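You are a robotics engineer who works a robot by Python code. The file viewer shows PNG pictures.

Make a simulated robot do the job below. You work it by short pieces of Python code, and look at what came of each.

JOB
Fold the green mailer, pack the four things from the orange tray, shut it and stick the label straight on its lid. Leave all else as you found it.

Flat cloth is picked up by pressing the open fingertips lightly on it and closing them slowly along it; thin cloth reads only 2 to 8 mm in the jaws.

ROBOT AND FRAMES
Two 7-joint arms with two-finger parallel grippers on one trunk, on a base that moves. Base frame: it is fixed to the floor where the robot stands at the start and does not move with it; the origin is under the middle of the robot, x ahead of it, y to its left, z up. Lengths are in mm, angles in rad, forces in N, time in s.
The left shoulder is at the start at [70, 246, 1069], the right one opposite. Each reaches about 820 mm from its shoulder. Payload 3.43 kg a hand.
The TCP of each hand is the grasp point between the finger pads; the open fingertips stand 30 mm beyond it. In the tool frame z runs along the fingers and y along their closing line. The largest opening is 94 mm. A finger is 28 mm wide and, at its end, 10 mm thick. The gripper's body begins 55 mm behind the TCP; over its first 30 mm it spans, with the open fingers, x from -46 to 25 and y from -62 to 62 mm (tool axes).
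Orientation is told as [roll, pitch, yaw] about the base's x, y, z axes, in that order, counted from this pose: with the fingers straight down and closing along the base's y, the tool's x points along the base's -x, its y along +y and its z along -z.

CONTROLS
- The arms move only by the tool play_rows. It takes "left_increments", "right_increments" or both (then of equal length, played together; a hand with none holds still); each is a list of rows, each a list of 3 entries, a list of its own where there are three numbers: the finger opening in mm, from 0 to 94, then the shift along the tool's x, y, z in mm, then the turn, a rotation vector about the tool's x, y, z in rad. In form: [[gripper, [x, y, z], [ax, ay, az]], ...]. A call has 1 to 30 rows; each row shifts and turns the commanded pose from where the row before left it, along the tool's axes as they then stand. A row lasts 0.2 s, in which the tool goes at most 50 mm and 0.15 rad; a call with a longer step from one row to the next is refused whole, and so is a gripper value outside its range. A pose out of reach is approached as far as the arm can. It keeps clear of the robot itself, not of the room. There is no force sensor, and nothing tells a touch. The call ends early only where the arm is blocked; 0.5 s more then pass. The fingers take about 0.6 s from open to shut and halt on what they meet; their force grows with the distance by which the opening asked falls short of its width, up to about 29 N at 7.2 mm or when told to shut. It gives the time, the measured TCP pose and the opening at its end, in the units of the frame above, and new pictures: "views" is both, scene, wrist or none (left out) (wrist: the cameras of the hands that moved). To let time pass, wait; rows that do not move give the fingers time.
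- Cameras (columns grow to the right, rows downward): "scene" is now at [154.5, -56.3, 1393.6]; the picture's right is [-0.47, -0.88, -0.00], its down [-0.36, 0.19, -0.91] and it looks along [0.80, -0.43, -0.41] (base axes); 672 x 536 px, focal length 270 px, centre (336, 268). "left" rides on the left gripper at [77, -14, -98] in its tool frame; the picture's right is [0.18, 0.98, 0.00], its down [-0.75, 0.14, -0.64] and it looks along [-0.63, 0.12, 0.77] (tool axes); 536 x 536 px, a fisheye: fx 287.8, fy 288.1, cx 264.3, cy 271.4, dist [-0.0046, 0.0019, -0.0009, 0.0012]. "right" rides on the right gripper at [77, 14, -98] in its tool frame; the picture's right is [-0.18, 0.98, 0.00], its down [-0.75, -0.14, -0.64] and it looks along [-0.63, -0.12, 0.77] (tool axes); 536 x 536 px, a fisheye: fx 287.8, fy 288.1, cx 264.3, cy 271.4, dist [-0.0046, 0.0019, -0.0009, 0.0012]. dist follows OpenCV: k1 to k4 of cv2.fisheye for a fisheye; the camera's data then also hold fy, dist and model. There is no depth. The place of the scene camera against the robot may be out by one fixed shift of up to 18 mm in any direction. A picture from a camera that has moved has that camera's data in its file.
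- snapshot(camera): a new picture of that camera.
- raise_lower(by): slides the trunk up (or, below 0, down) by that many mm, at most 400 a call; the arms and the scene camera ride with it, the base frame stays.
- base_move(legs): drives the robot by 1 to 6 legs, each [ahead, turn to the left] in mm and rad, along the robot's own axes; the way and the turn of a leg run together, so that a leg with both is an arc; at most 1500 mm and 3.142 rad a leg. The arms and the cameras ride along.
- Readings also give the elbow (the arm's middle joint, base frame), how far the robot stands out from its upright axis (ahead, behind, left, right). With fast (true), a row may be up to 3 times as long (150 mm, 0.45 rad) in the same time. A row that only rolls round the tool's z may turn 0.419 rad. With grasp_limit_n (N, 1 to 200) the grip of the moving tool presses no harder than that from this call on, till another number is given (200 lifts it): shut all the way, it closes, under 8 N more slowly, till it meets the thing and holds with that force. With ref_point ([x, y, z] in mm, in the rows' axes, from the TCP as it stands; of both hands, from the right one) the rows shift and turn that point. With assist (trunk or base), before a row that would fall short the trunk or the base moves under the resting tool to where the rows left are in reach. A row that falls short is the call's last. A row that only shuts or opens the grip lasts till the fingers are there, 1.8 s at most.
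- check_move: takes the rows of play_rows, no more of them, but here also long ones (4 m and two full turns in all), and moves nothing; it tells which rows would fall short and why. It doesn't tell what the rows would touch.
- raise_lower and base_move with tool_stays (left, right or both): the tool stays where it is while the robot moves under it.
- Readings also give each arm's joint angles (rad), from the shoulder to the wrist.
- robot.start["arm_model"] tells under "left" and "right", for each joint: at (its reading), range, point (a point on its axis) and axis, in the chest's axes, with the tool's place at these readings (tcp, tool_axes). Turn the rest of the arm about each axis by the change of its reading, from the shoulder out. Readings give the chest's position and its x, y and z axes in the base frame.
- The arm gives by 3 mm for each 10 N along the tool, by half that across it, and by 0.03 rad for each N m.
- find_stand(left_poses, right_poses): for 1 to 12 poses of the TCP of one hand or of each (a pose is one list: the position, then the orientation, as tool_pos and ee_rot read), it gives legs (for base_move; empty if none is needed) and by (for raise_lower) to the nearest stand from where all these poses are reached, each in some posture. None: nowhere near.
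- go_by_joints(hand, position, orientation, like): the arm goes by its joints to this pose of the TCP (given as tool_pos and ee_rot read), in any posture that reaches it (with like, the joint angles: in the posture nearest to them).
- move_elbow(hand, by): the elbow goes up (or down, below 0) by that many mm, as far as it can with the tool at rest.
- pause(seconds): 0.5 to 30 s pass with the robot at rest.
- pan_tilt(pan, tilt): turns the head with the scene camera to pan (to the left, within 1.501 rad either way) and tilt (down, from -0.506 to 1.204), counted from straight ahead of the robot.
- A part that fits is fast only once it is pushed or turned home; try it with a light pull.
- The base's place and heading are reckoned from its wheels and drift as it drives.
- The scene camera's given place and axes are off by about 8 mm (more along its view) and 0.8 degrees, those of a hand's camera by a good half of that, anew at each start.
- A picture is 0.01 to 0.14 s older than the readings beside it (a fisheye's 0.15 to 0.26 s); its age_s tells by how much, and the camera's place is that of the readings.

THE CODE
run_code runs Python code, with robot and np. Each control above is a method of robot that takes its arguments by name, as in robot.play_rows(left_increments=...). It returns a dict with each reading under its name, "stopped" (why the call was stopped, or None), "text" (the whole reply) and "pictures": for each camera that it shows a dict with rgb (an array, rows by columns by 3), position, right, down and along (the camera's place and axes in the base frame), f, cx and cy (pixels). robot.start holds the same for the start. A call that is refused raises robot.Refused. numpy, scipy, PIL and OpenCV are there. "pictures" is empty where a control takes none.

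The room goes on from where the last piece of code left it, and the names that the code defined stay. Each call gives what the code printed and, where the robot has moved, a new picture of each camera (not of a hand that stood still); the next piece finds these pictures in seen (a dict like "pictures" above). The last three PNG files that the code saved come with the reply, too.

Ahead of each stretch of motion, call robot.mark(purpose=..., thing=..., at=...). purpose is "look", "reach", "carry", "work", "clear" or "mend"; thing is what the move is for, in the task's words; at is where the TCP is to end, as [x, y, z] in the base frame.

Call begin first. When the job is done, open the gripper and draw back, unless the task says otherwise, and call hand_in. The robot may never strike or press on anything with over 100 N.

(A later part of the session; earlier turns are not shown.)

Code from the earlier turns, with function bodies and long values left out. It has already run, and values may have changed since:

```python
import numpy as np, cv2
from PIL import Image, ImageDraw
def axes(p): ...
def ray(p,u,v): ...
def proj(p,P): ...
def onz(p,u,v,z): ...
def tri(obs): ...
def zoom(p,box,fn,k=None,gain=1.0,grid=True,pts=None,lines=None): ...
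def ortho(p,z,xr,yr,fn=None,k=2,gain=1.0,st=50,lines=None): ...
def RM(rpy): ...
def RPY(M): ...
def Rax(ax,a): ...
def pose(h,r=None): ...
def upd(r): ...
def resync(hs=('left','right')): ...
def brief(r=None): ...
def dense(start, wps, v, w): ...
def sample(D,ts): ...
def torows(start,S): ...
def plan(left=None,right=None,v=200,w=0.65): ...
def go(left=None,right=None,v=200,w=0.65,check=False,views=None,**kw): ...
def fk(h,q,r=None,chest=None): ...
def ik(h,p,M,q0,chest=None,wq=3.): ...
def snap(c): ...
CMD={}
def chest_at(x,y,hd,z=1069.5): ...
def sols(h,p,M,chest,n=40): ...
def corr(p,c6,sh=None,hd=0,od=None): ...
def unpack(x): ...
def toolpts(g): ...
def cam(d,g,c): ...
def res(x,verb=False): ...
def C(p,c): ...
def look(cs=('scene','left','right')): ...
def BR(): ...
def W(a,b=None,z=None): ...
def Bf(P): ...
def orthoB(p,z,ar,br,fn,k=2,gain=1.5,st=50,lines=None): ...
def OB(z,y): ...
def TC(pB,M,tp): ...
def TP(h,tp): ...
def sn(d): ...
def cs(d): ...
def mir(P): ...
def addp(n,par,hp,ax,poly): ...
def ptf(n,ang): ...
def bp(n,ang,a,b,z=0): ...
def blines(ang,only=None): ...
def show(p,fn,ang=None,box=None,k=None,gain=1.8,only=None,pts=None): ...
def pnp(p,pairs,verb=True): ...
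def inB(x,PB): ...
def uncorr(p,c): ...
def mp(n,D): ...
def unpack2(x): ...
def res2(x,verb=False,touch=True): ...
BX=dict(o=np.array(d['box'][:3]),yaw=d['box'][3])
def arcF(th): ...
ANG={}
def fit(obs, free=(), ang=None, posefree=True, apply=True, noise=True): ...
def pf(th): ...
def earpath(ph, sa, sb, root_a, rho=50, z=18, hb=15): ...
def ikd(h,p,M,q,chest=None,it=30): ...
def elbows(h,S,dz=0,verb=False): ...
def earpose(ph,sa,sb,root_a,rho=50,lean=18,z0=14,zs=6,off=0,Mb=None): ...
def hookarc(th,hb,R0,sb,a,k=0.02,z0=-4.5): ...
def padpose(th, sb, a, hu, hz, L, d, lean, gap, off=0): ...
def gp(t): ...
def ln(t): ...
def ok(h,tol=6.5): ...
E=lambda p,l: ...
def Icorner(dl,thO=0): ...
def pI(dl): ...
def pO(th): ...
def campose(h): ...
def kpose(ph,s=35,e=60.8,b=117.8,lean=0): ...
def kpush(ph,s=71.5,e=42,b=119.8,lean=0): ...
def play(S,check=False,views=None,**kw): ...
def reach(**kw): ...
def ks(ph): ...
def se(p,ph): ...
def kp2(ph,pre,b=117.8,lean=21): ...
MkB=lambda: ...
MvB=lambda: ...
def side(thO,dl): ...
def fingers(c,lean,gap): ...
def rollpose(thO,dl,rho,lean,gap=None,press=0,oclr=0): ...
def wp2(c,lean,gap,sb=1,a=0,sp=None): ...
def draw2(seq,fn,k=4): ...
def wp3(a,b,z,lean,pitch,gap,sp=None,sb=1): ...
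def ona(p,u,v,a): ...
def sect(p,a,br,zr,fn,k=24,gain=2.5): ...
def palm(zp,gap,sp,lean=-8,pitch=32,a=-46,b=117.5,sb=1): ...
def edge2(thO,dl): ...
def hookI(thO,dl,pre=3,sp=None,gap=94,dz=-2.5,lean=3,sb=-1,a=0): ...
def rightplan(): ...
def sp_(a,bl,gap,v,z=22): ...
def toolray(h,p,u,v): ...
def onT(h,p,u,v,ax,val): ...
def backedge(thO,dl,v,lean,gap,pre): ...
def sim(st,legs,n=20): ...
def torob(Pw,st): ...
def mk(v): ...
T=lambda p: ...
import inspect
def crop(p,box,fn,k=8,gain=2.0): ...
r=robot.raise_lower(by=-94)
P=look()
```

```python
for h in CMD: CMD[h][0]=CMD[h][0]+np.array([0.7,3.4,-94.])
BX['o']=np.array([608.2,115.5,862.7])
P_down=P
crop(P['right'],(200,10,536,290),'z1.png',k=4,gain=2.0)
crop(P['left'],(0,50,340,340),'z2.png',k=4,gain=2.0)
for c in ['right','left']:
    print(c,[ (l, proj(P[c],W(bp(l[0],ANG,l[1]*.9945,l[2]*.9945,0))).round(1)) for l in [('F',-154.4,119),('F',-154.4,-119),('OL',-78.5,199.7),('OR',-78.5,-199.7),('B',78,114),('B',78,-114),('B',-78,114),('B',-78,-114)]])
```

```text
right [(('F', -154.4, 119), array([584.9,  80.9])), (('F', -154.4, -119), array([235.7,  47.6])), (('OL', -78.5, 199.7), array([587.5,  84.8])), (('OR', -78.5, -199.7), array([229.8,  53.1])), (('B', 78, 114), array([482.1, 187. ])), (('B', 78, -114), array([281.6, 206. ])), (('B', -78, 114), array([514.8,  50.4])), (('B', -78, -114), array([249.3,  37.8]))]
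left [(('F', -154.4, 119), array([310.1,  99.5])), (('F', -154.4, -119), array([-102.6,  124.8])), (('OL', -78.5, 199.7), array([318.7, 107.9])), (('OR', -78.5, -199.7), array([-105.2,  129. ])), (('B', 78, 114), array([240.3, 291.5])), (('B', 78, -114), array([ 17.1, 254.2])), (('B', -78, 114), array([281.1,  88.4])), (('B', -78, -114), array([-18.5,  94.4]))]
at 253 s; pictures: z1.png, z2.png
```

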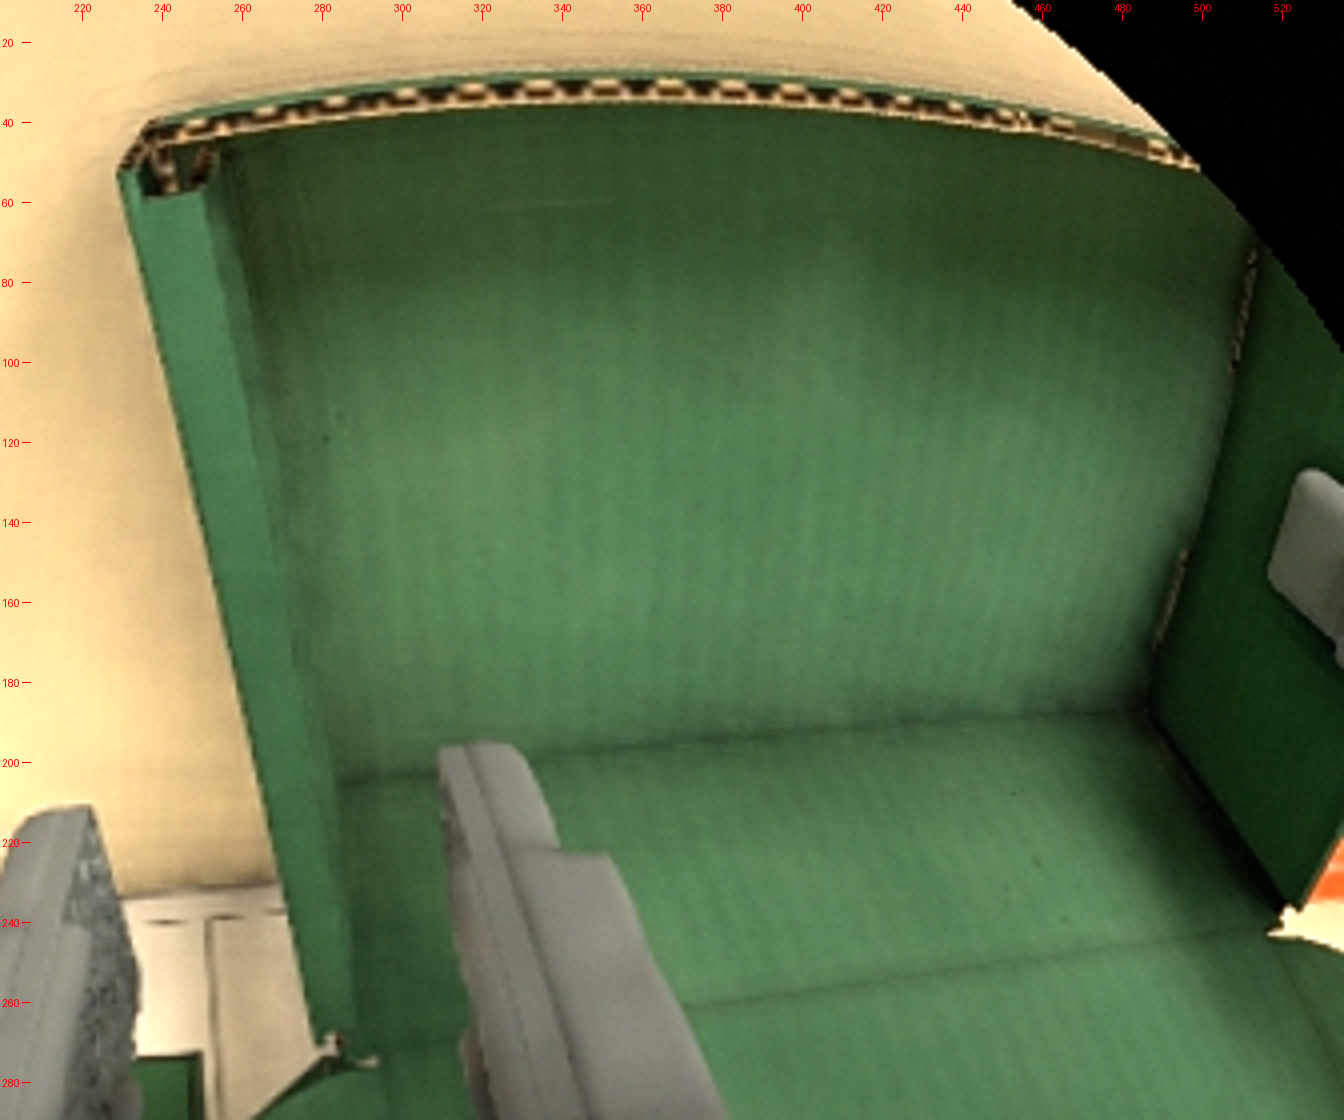

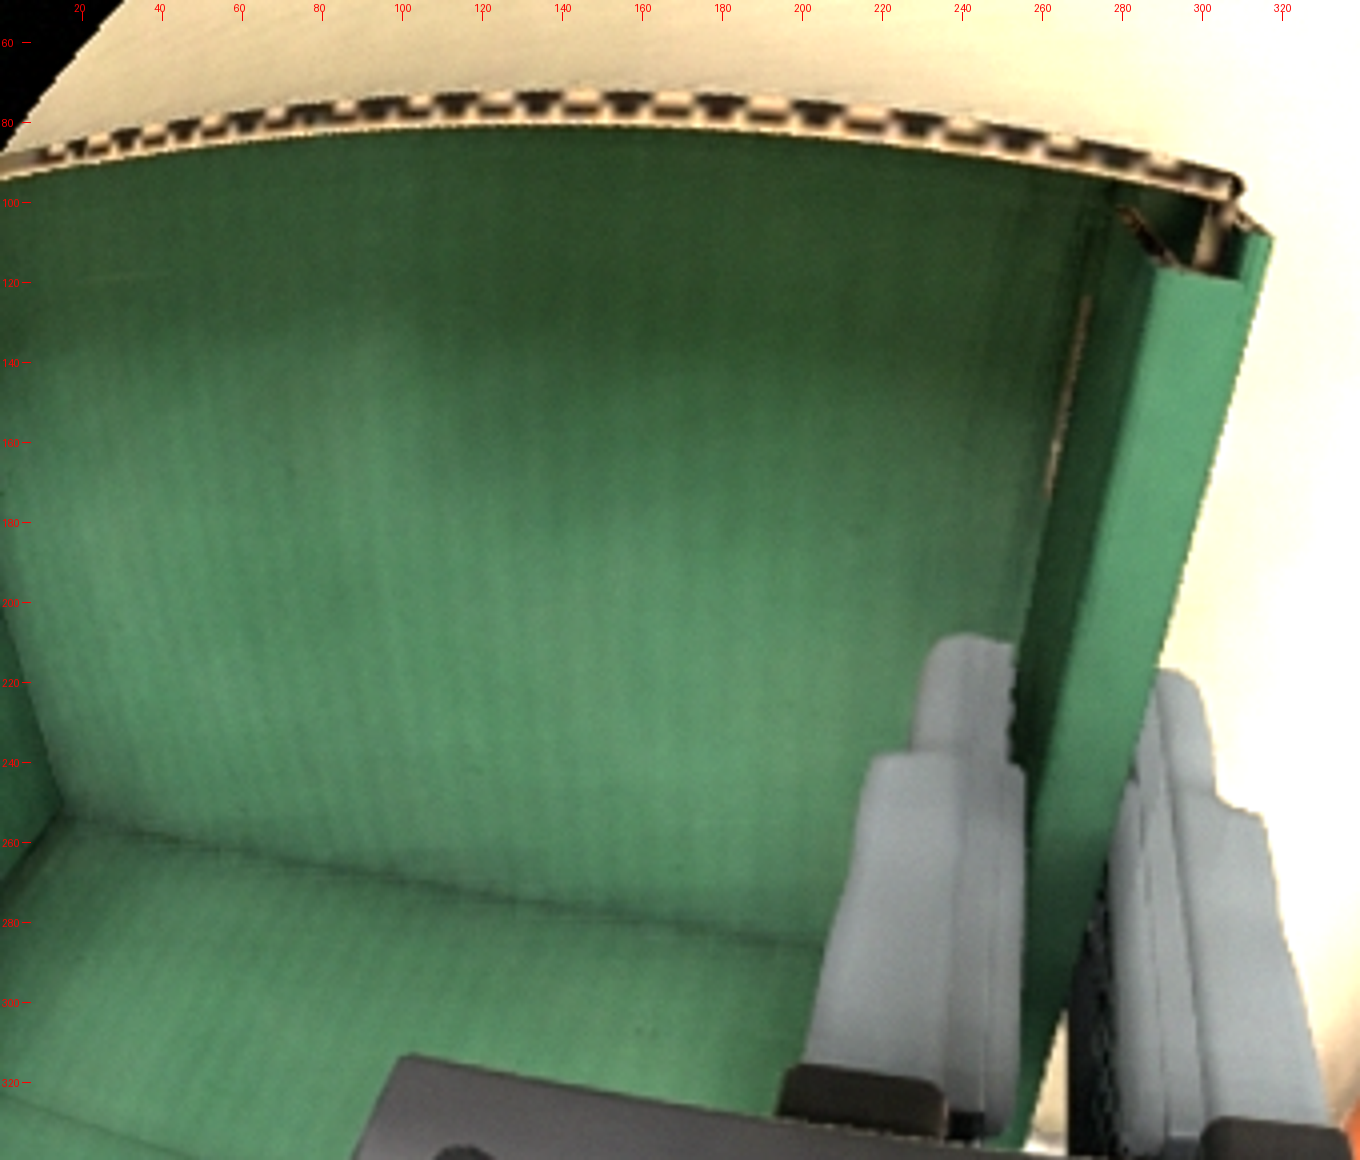

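```python
p0,M0,_=CMD['left']
print(Bf(p0), Bf(pose('left')[0]))
w1=palm(88,32,80,b=118)
print(Bf(w1[0]))
path=[(p0+np.array([0,0,1.0]),M0,30,5),w1]
if reach(left=path):
    robot.mark(purpose="work",thing="left inner wall of the green mailer",at=[float(x) for x in w1[0]])
    go(left=path); brief()
    P=look()
    crop(P['right'],(450,50,536,200),'z1.png',k=8,gain=2.5)
    sect(P['left'],-74.5,(100,131),(62,93),'z3.png')
```

```text
[ -4.31 118.76  69.37] [ -3.83 118.65  69.4 ]
[  3.07 114.84  53.03]
check 7 rows: every row is in reach
t 256.1 stopped None base [102.8, 35.7, -0.075] chest z 1149.6
  left [606.4 231.7 916.5] [0.16, -0.55, -0.077] gap 32.2 err [-3.6  1.3  0.8] [-0.  0. -0.] elb [389.8, 393.9, 1328.6] q [2.435, 0.506, 0.375, 2.224, -1.813, -0.883, 2.009]
  right [608.   -2.3 996.6] [0.003, -0.204, 0.01] gap 41.8 err [-0.8  1.9 -1.8] [ 0.    0.01 -0.  ] elb [388.6, -250.2, 1322.2] q [2.264, 0.15, 0.894, 1.662, -0.728, -1.155, 1.414]
t 256.1 stopped None base [102.8, 35.7, -0.075] chest z 1149.6
  left [606.4 231.7 916.5] [0.16, -0.55, -0.077] gap 32.2 err [-3.6  1.3  0.8] [-0.  0. -0.] elb [389.8, 393.9, 1328.6] q [2.435, 0.506, 0.375, 2.224, -1.813, -0.883, 2.009]
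  right [608.   -2.3 996.6] [0.003, -0.204, 0.01] gap 41.8 err [-0.8  1.9 -1.8] [ 0.    0.01 -0.  ] elb [388.6, -250.2, 1322.2] q [2.264, 0.15, 0.894, 1.662, -0.728, -1.155, 1.414]
at 256 s; pictures: scene, left, z1.png, z3.png
```

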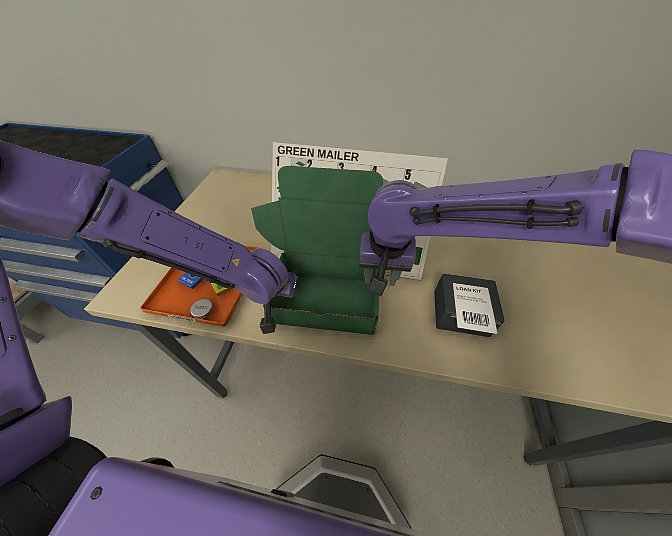

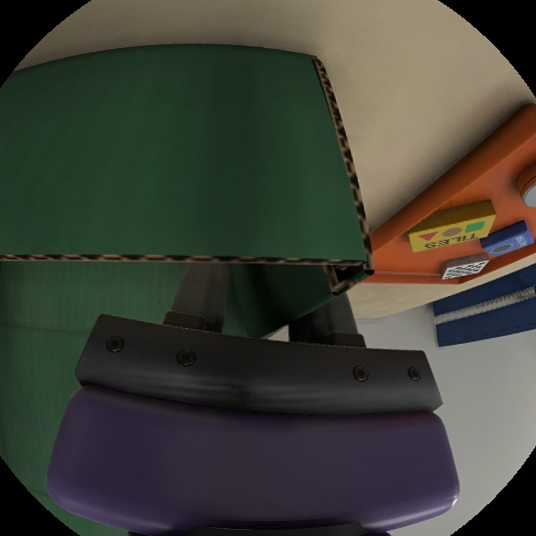

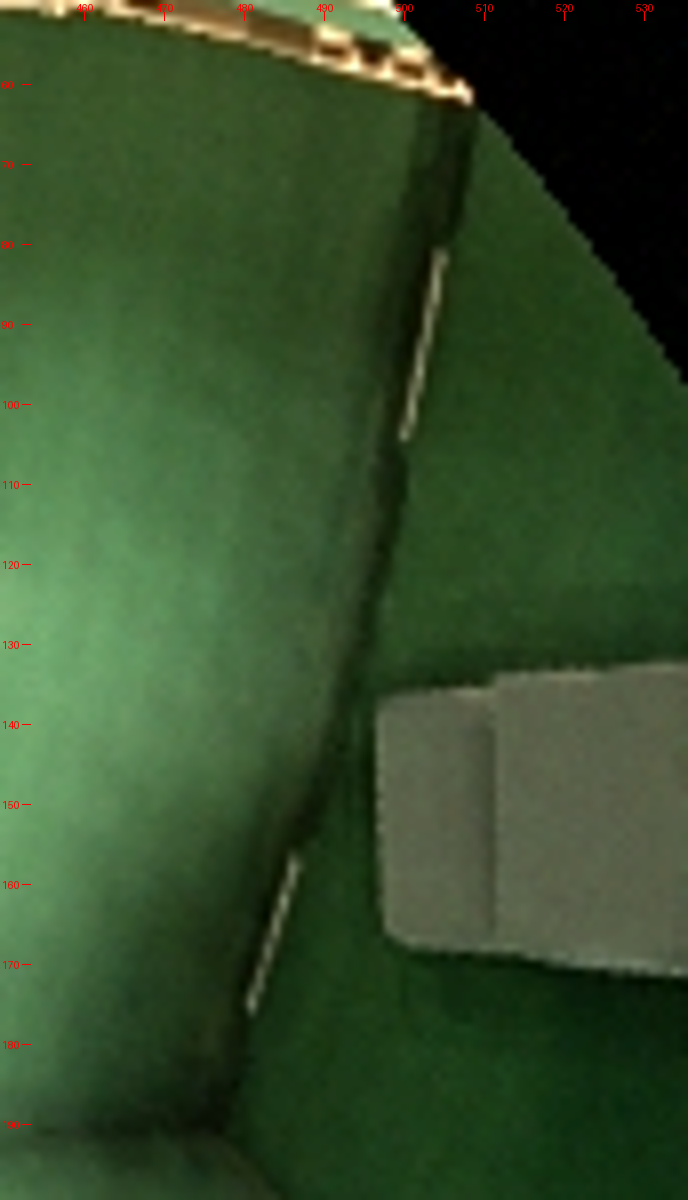

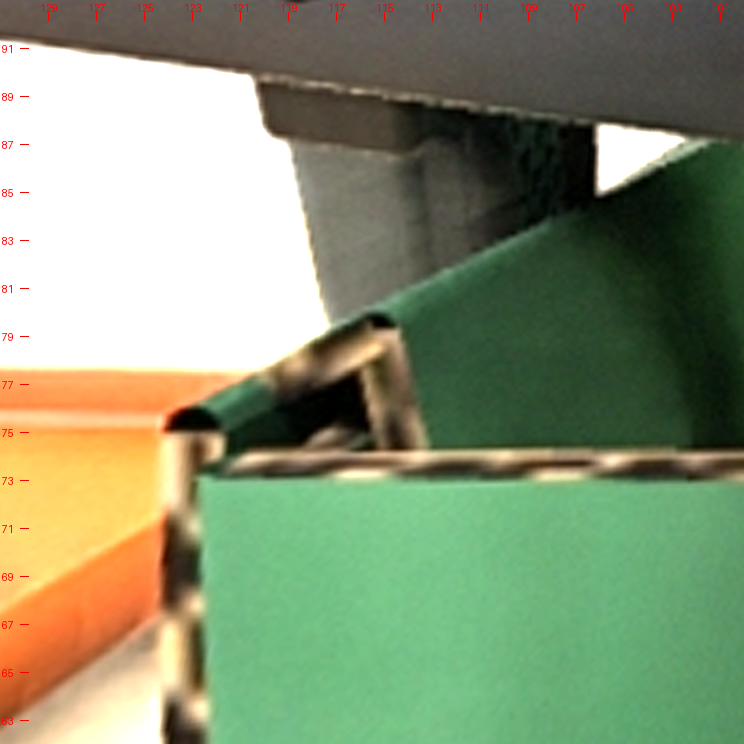

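```python
crop(P['right'],(200,10,536,290),'z1.png',k=4,gain=2.0)
crop(P['left'],(180,30,420,350),'z2.png',k=4,gain=2.5)
crop(P['scene'],(240,230,400,350),'z3.png',k=8,gain=2.0)
```

```text
at 256 s; pictures: z1.png, z2.png, z3.png
```

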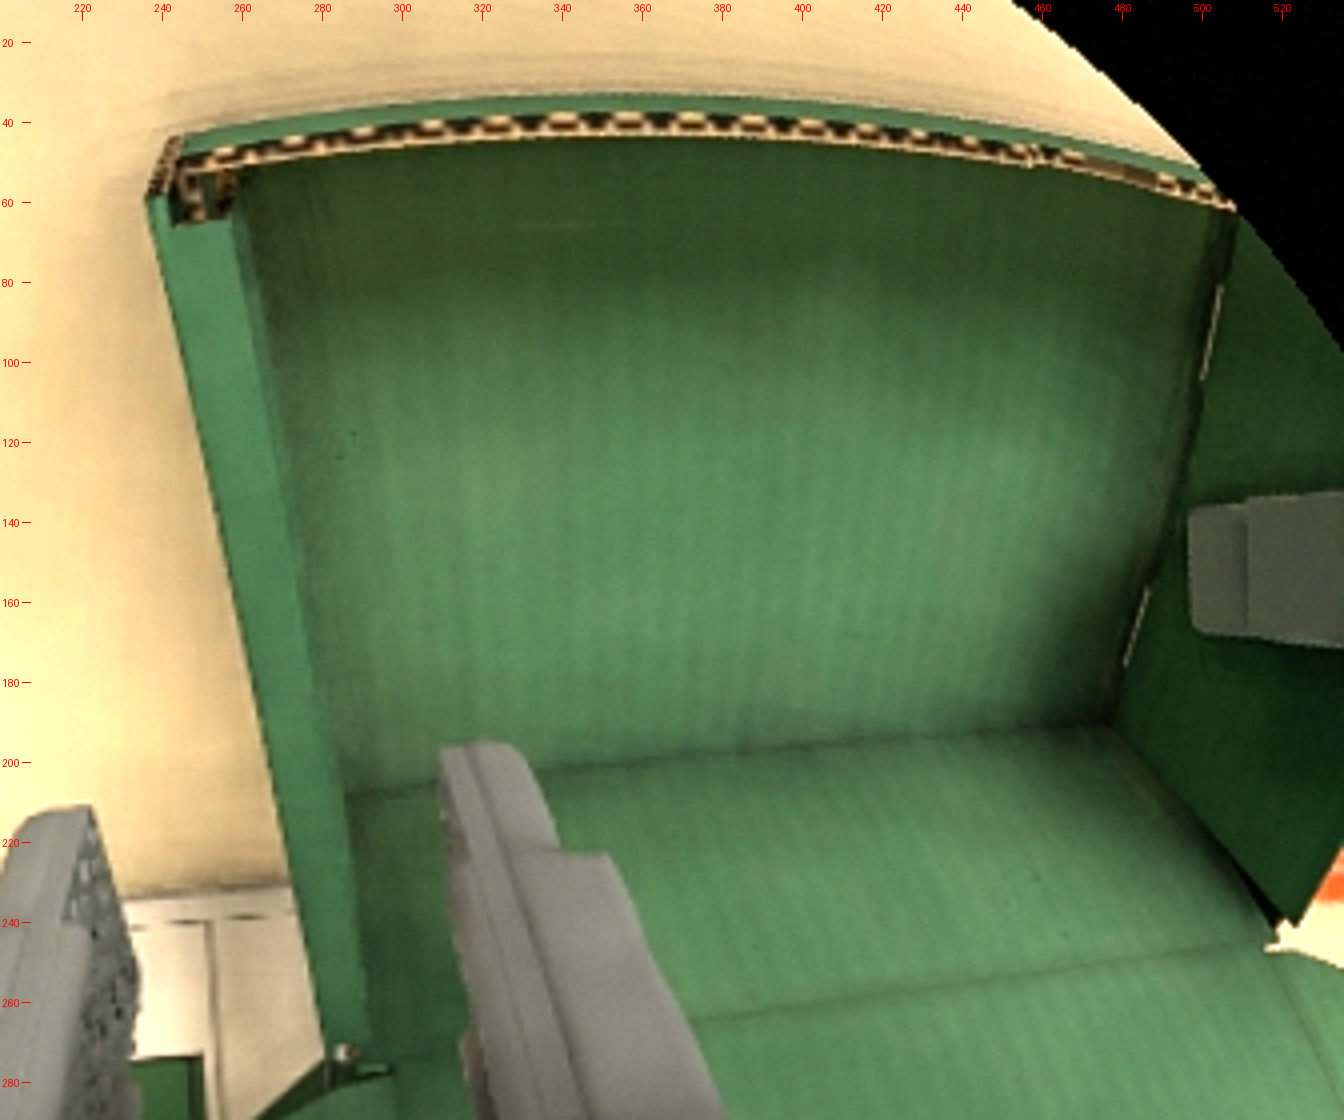

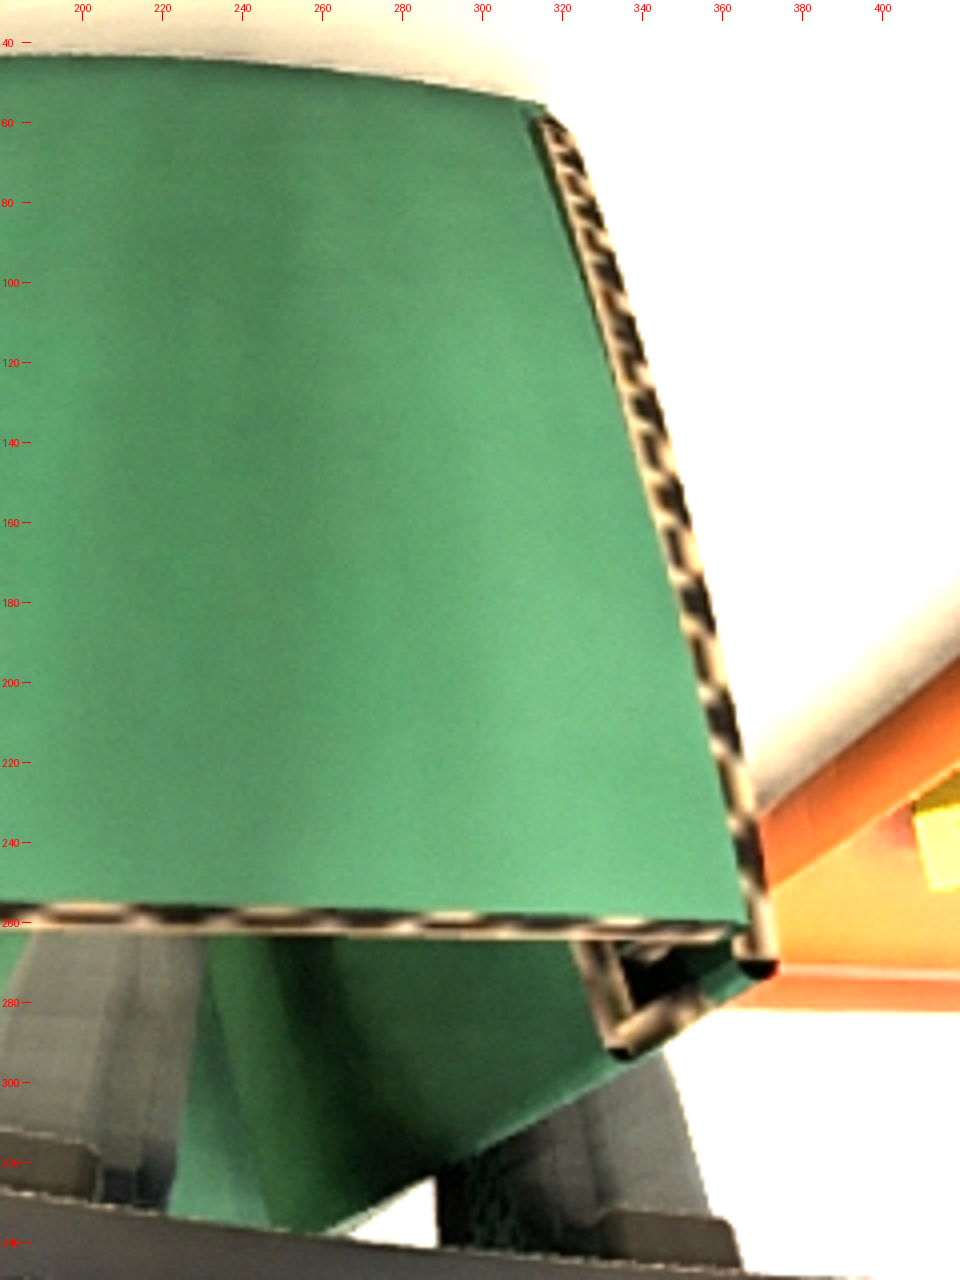

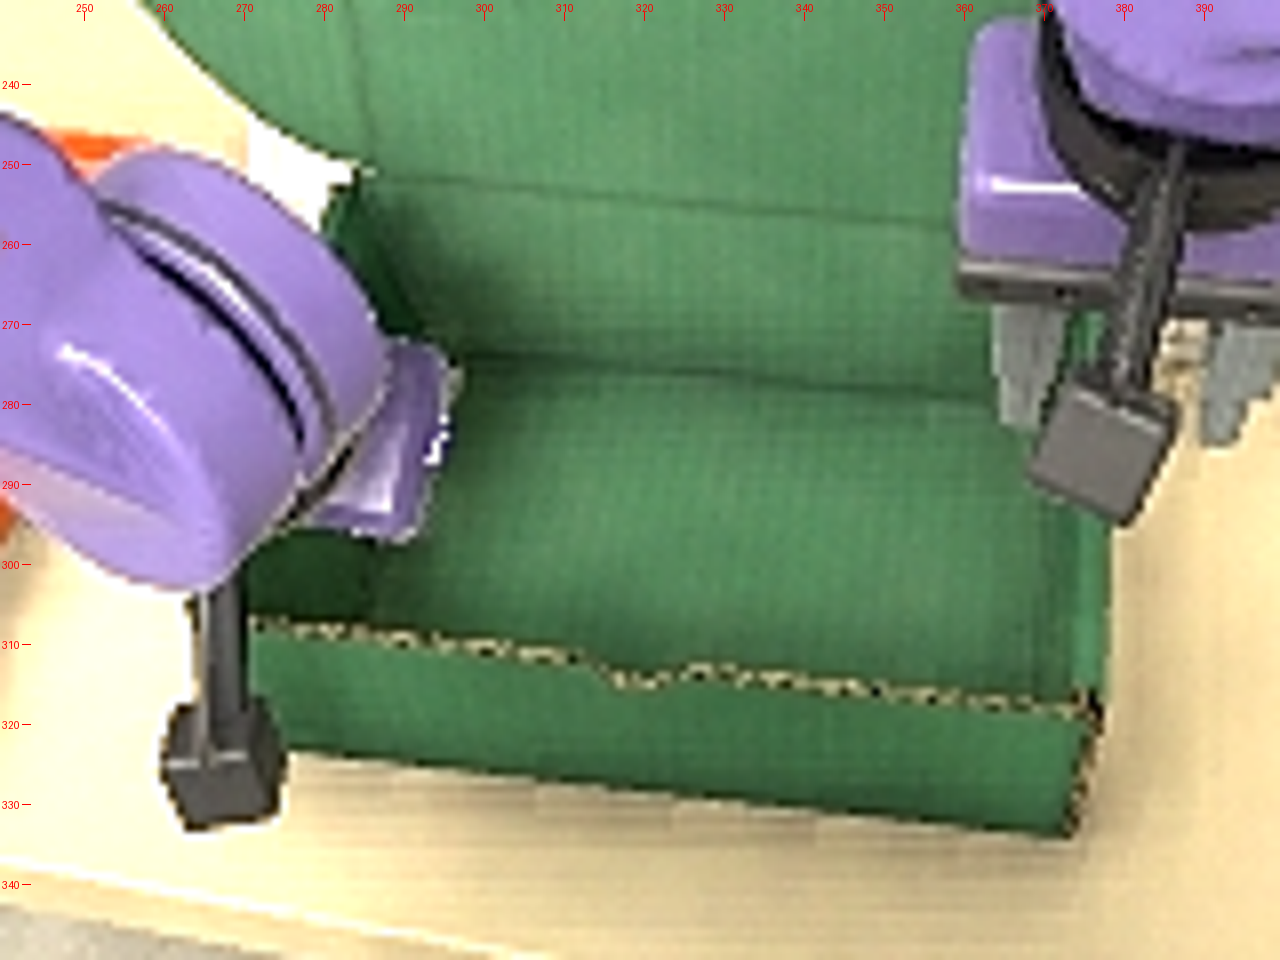

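```python
fit([(P['right'],[('OR',-78.5,-199.7,236.8,59.3),('B',78,-114,283.5,209.3)]),
     (P['left'],[('OL',-78.5,199.7,366,269.5),('OL',-78.5,199.7,373.5,269.5,-2.6),('F',-154.4,119,367,260,-2.6)]),
     (P['scene'],[('F',-154.4,-119,375.5,318.5)])],apply=False)
print(BX)
for c in ['left','right','scene']:
    show(P[c],f's_{c}.png',k=2)
```

```text
rms 1.37 shift B [5.8  1.96 0.  ] yaw deg -1.1 {} cam [-1.04 -0.74 -0.45  1.2   1.11 -3.8  -0.15 -0.36 -0.06]
{'o': array([608.2, 115.5, 862.7]), 'yaw': np.float64(0.010674660824780427)}
at 256 s; pictures: s_left.png, s_right.png, s_scene.png
```

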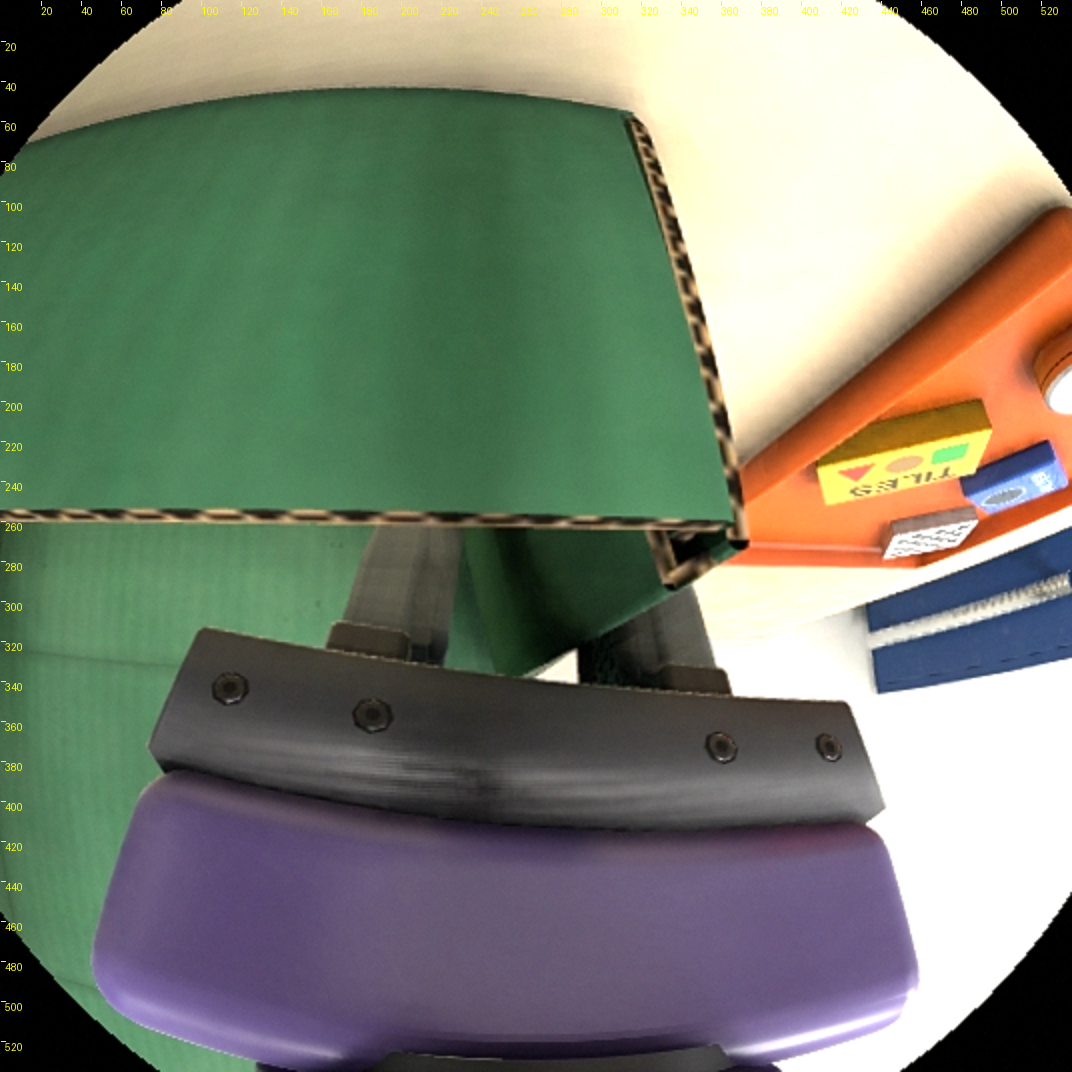

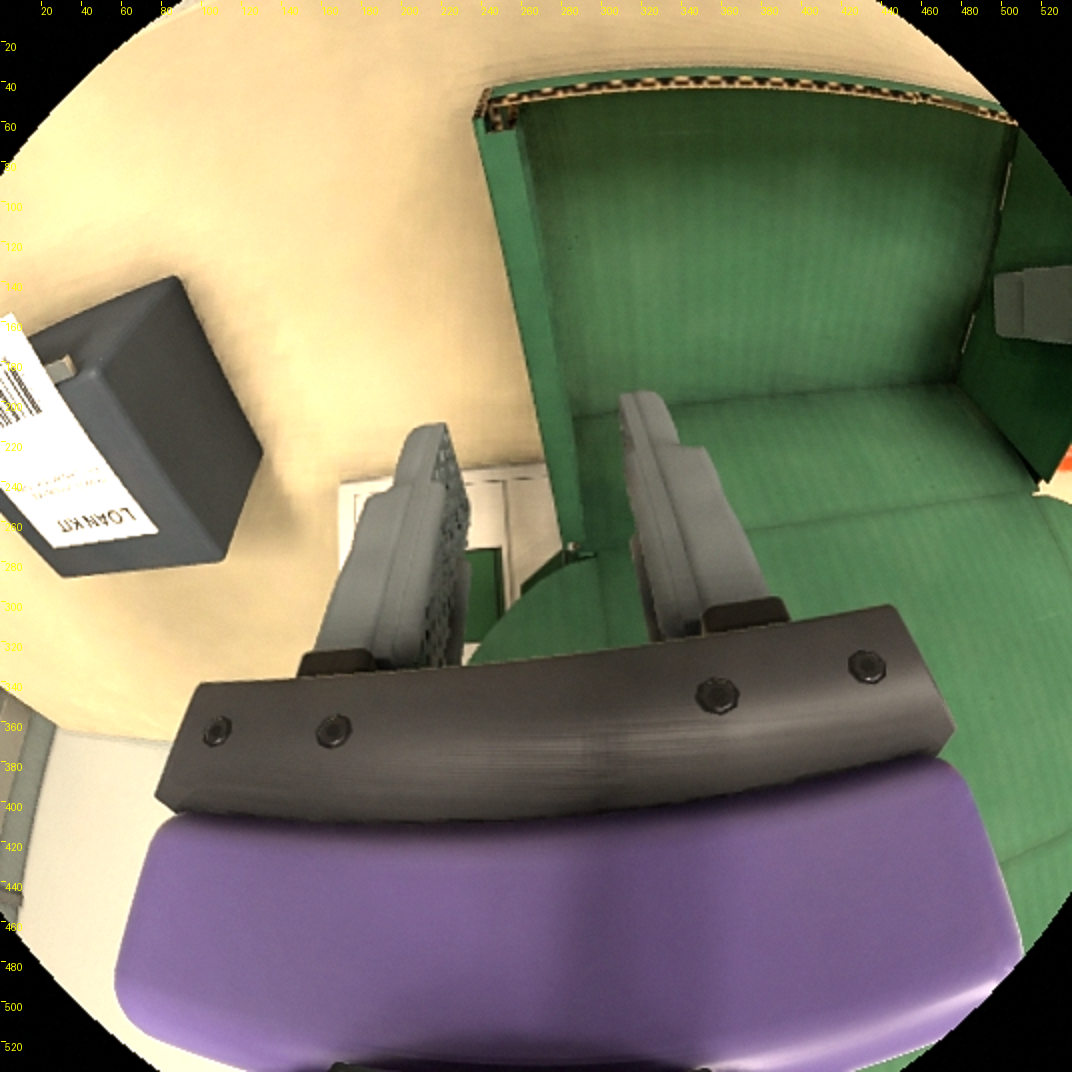

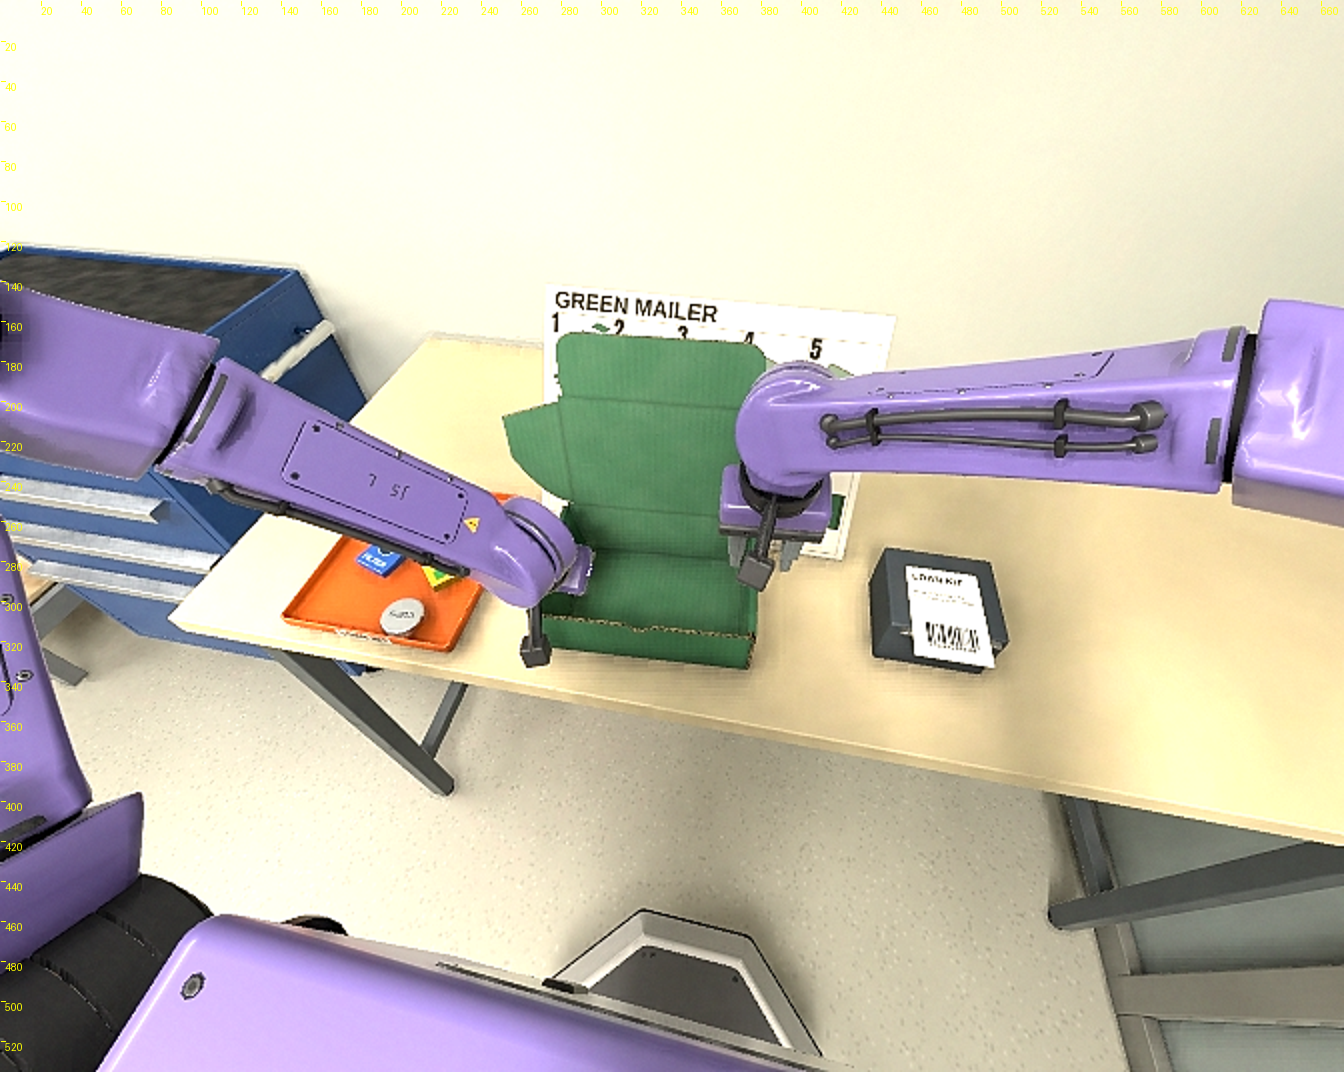

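```python
fit([(P['right'],[('OR',-78.5,-199.7,236.8,59.3),('B',78,-114,283.5,209.3)]),
     (P['left'],[('OL',-78.5,199.7,366,269.5),('OL',-78.5,199.7,373.5,269.5,-2.6)]),
     (P['scene'],[('F',-154.4,-119,375.5,318.5)])],apply=True)
print(BX)
show(P['right'],'s_right.png',ang=ANG,box=(200,10,536,290),k=4)
show(P['left'],'s_left.png',ang=ANG,box=(180,30,420,350),k=4)
sect(P['left'],-74.5,(100,131),(62,93),'z3.png')
print(Bf(P['left']['position']), Bf(P['right']['position']))
```

```text
rms 0.68 shift B [3.79 1.29 0.  ] yaw deg -0.56 {} cam [-0.26  0.35 -0.46  0.17 -0.49 -2.74  0.09  0.14  0.04]
{'o': array([611.97, 116.83, 862.7 ]), 'yaw': np.float64(0.0009695979660735571)}
[-126.06   92.06   90.61] [ -97.83 -110.39  214.21]
at 256 s; pictures: s_right.png, s_left.png, z3.png
```

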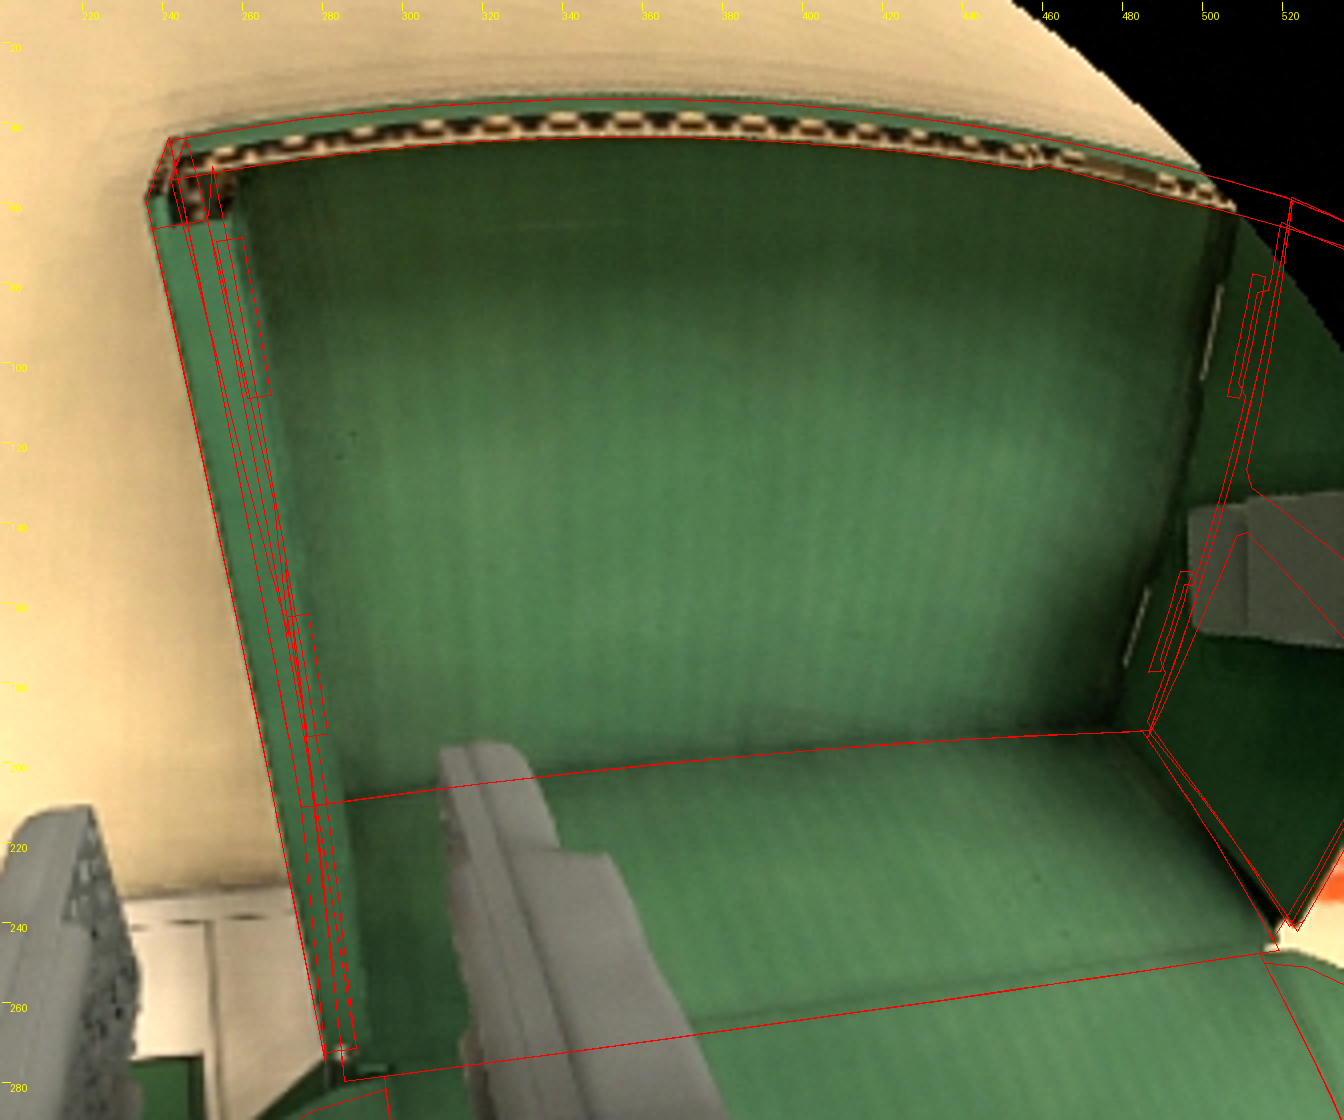

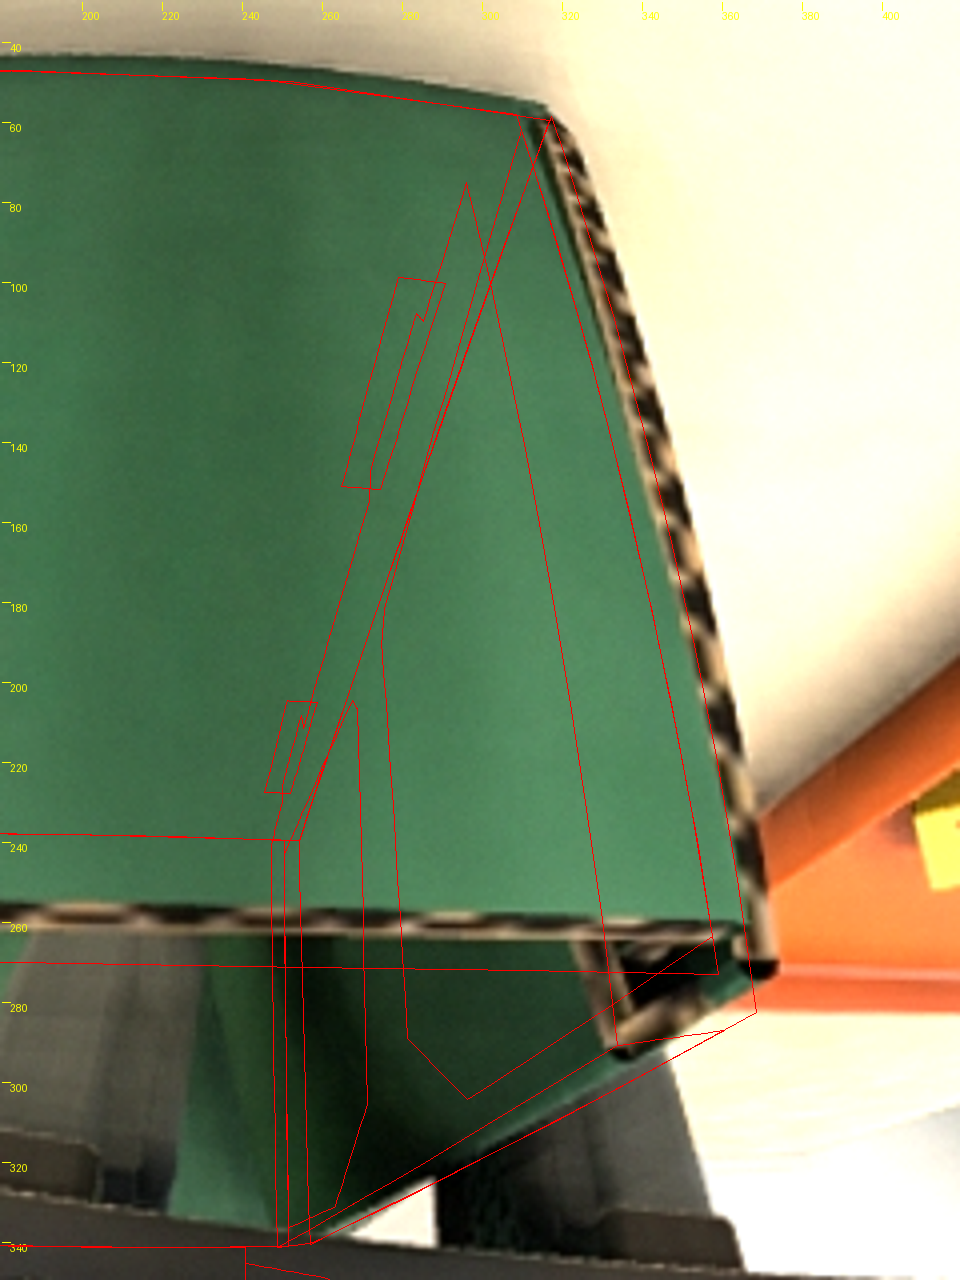

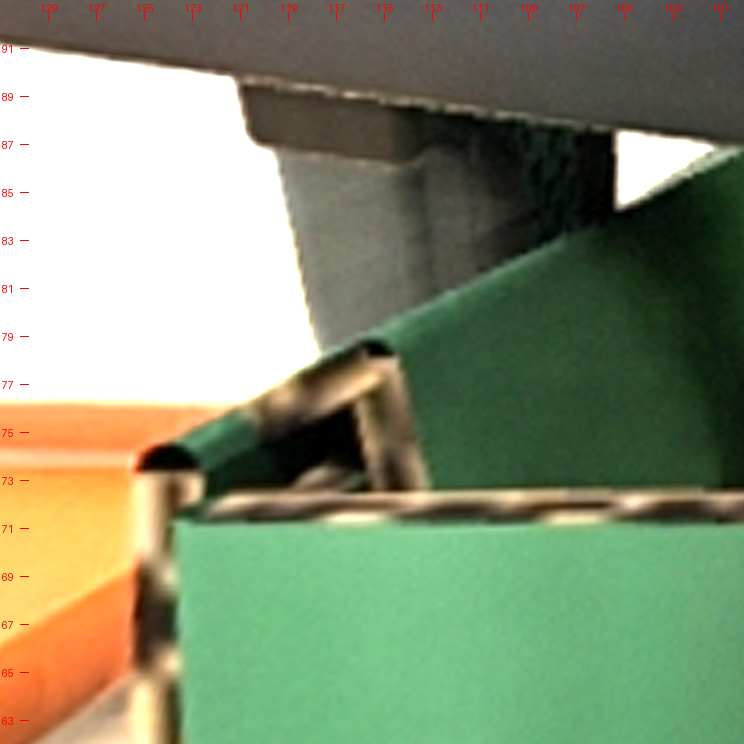

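```python
def palm0(zp,gap,sp,lean=0,pitch=32,a=-46,b=118.0,sb=1):
    M=wp3(0,0,0,lean,pitch,0,sb=sb)[1]; return (TC([a,sb*b,zp],M,[23.5,0,-55]),M,gap,sp)
w1=palm0(86,26,40)
path=[w1]
if reach(left=path):
    robot.mark(purpose="mend",thing="left inner wall of the green mailer",at=[float(x) for x in w1[0]])
    go(left=path)
    r=robot.play_rows(left_increments=[[0,[0,0,0],[0,0,0]]],grasp_limit_n=11); upd(r); CMD['left'][2]=0.0; brief()
    P=look()
    crop(P['right'],(450,50,536,200),'z1.png',k=8,gain=2.5)
    sect(P['left'],-74.5,(100,131),(62,93),'z3.png')
```

```text
check 2 rows: every row is in reach
t 257.5 stopped None base [102.8, 35.7, -0.075] chest z 1149.6
  left [612.9 235.9 915.3] [0.002, -0.56, -0.003] gap 24.2 err [-2.   1.1  0.8] [ 0. -0. -0.] elb [375.4, 426.4, 1314.6] q [2.447, 0.635, 0.344, 2.225, -1.916, -0.766, 1.962]
  right [607.9  -2.  996.6] [0.001, -0.204, 0.012] gap 41.8 err [-0.9  2.2 -1.8] [0.   0.01 0.  ] elb [388.1, -250.2, 1321.0] q [2.264, 0.15, 0.894, 1.662, -0.728, -1.155, 1.414]
t 259.4 stopped None base [102.8, 35.7, -0.075] chest z 1149.6
  left [613.1 235.8 915.1] [-0.001, -0.558, 0.0] gap 13.0 err [-1.8  1.   0.6] [-0.  0. -0.] elb [379.1, 426.2, 1314.4] q [2.445, 0.637, 0.344, 2.224, -1.918, -0.766, 1.963]
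  right [607.9  -2.4 996.6] [0.003, -0.204, 0.01] gap 41.8 err [-0.9  1.8 -1.8] [ 0.    0.01 -0.  ] elb [386.9, -251.1, 1320.6] q [2.264, 0.15, 0.894, 1.662, -0.728, -1.155, 1.414]
at 259 s; pictures: scene, left, z1.png, z3.png
```

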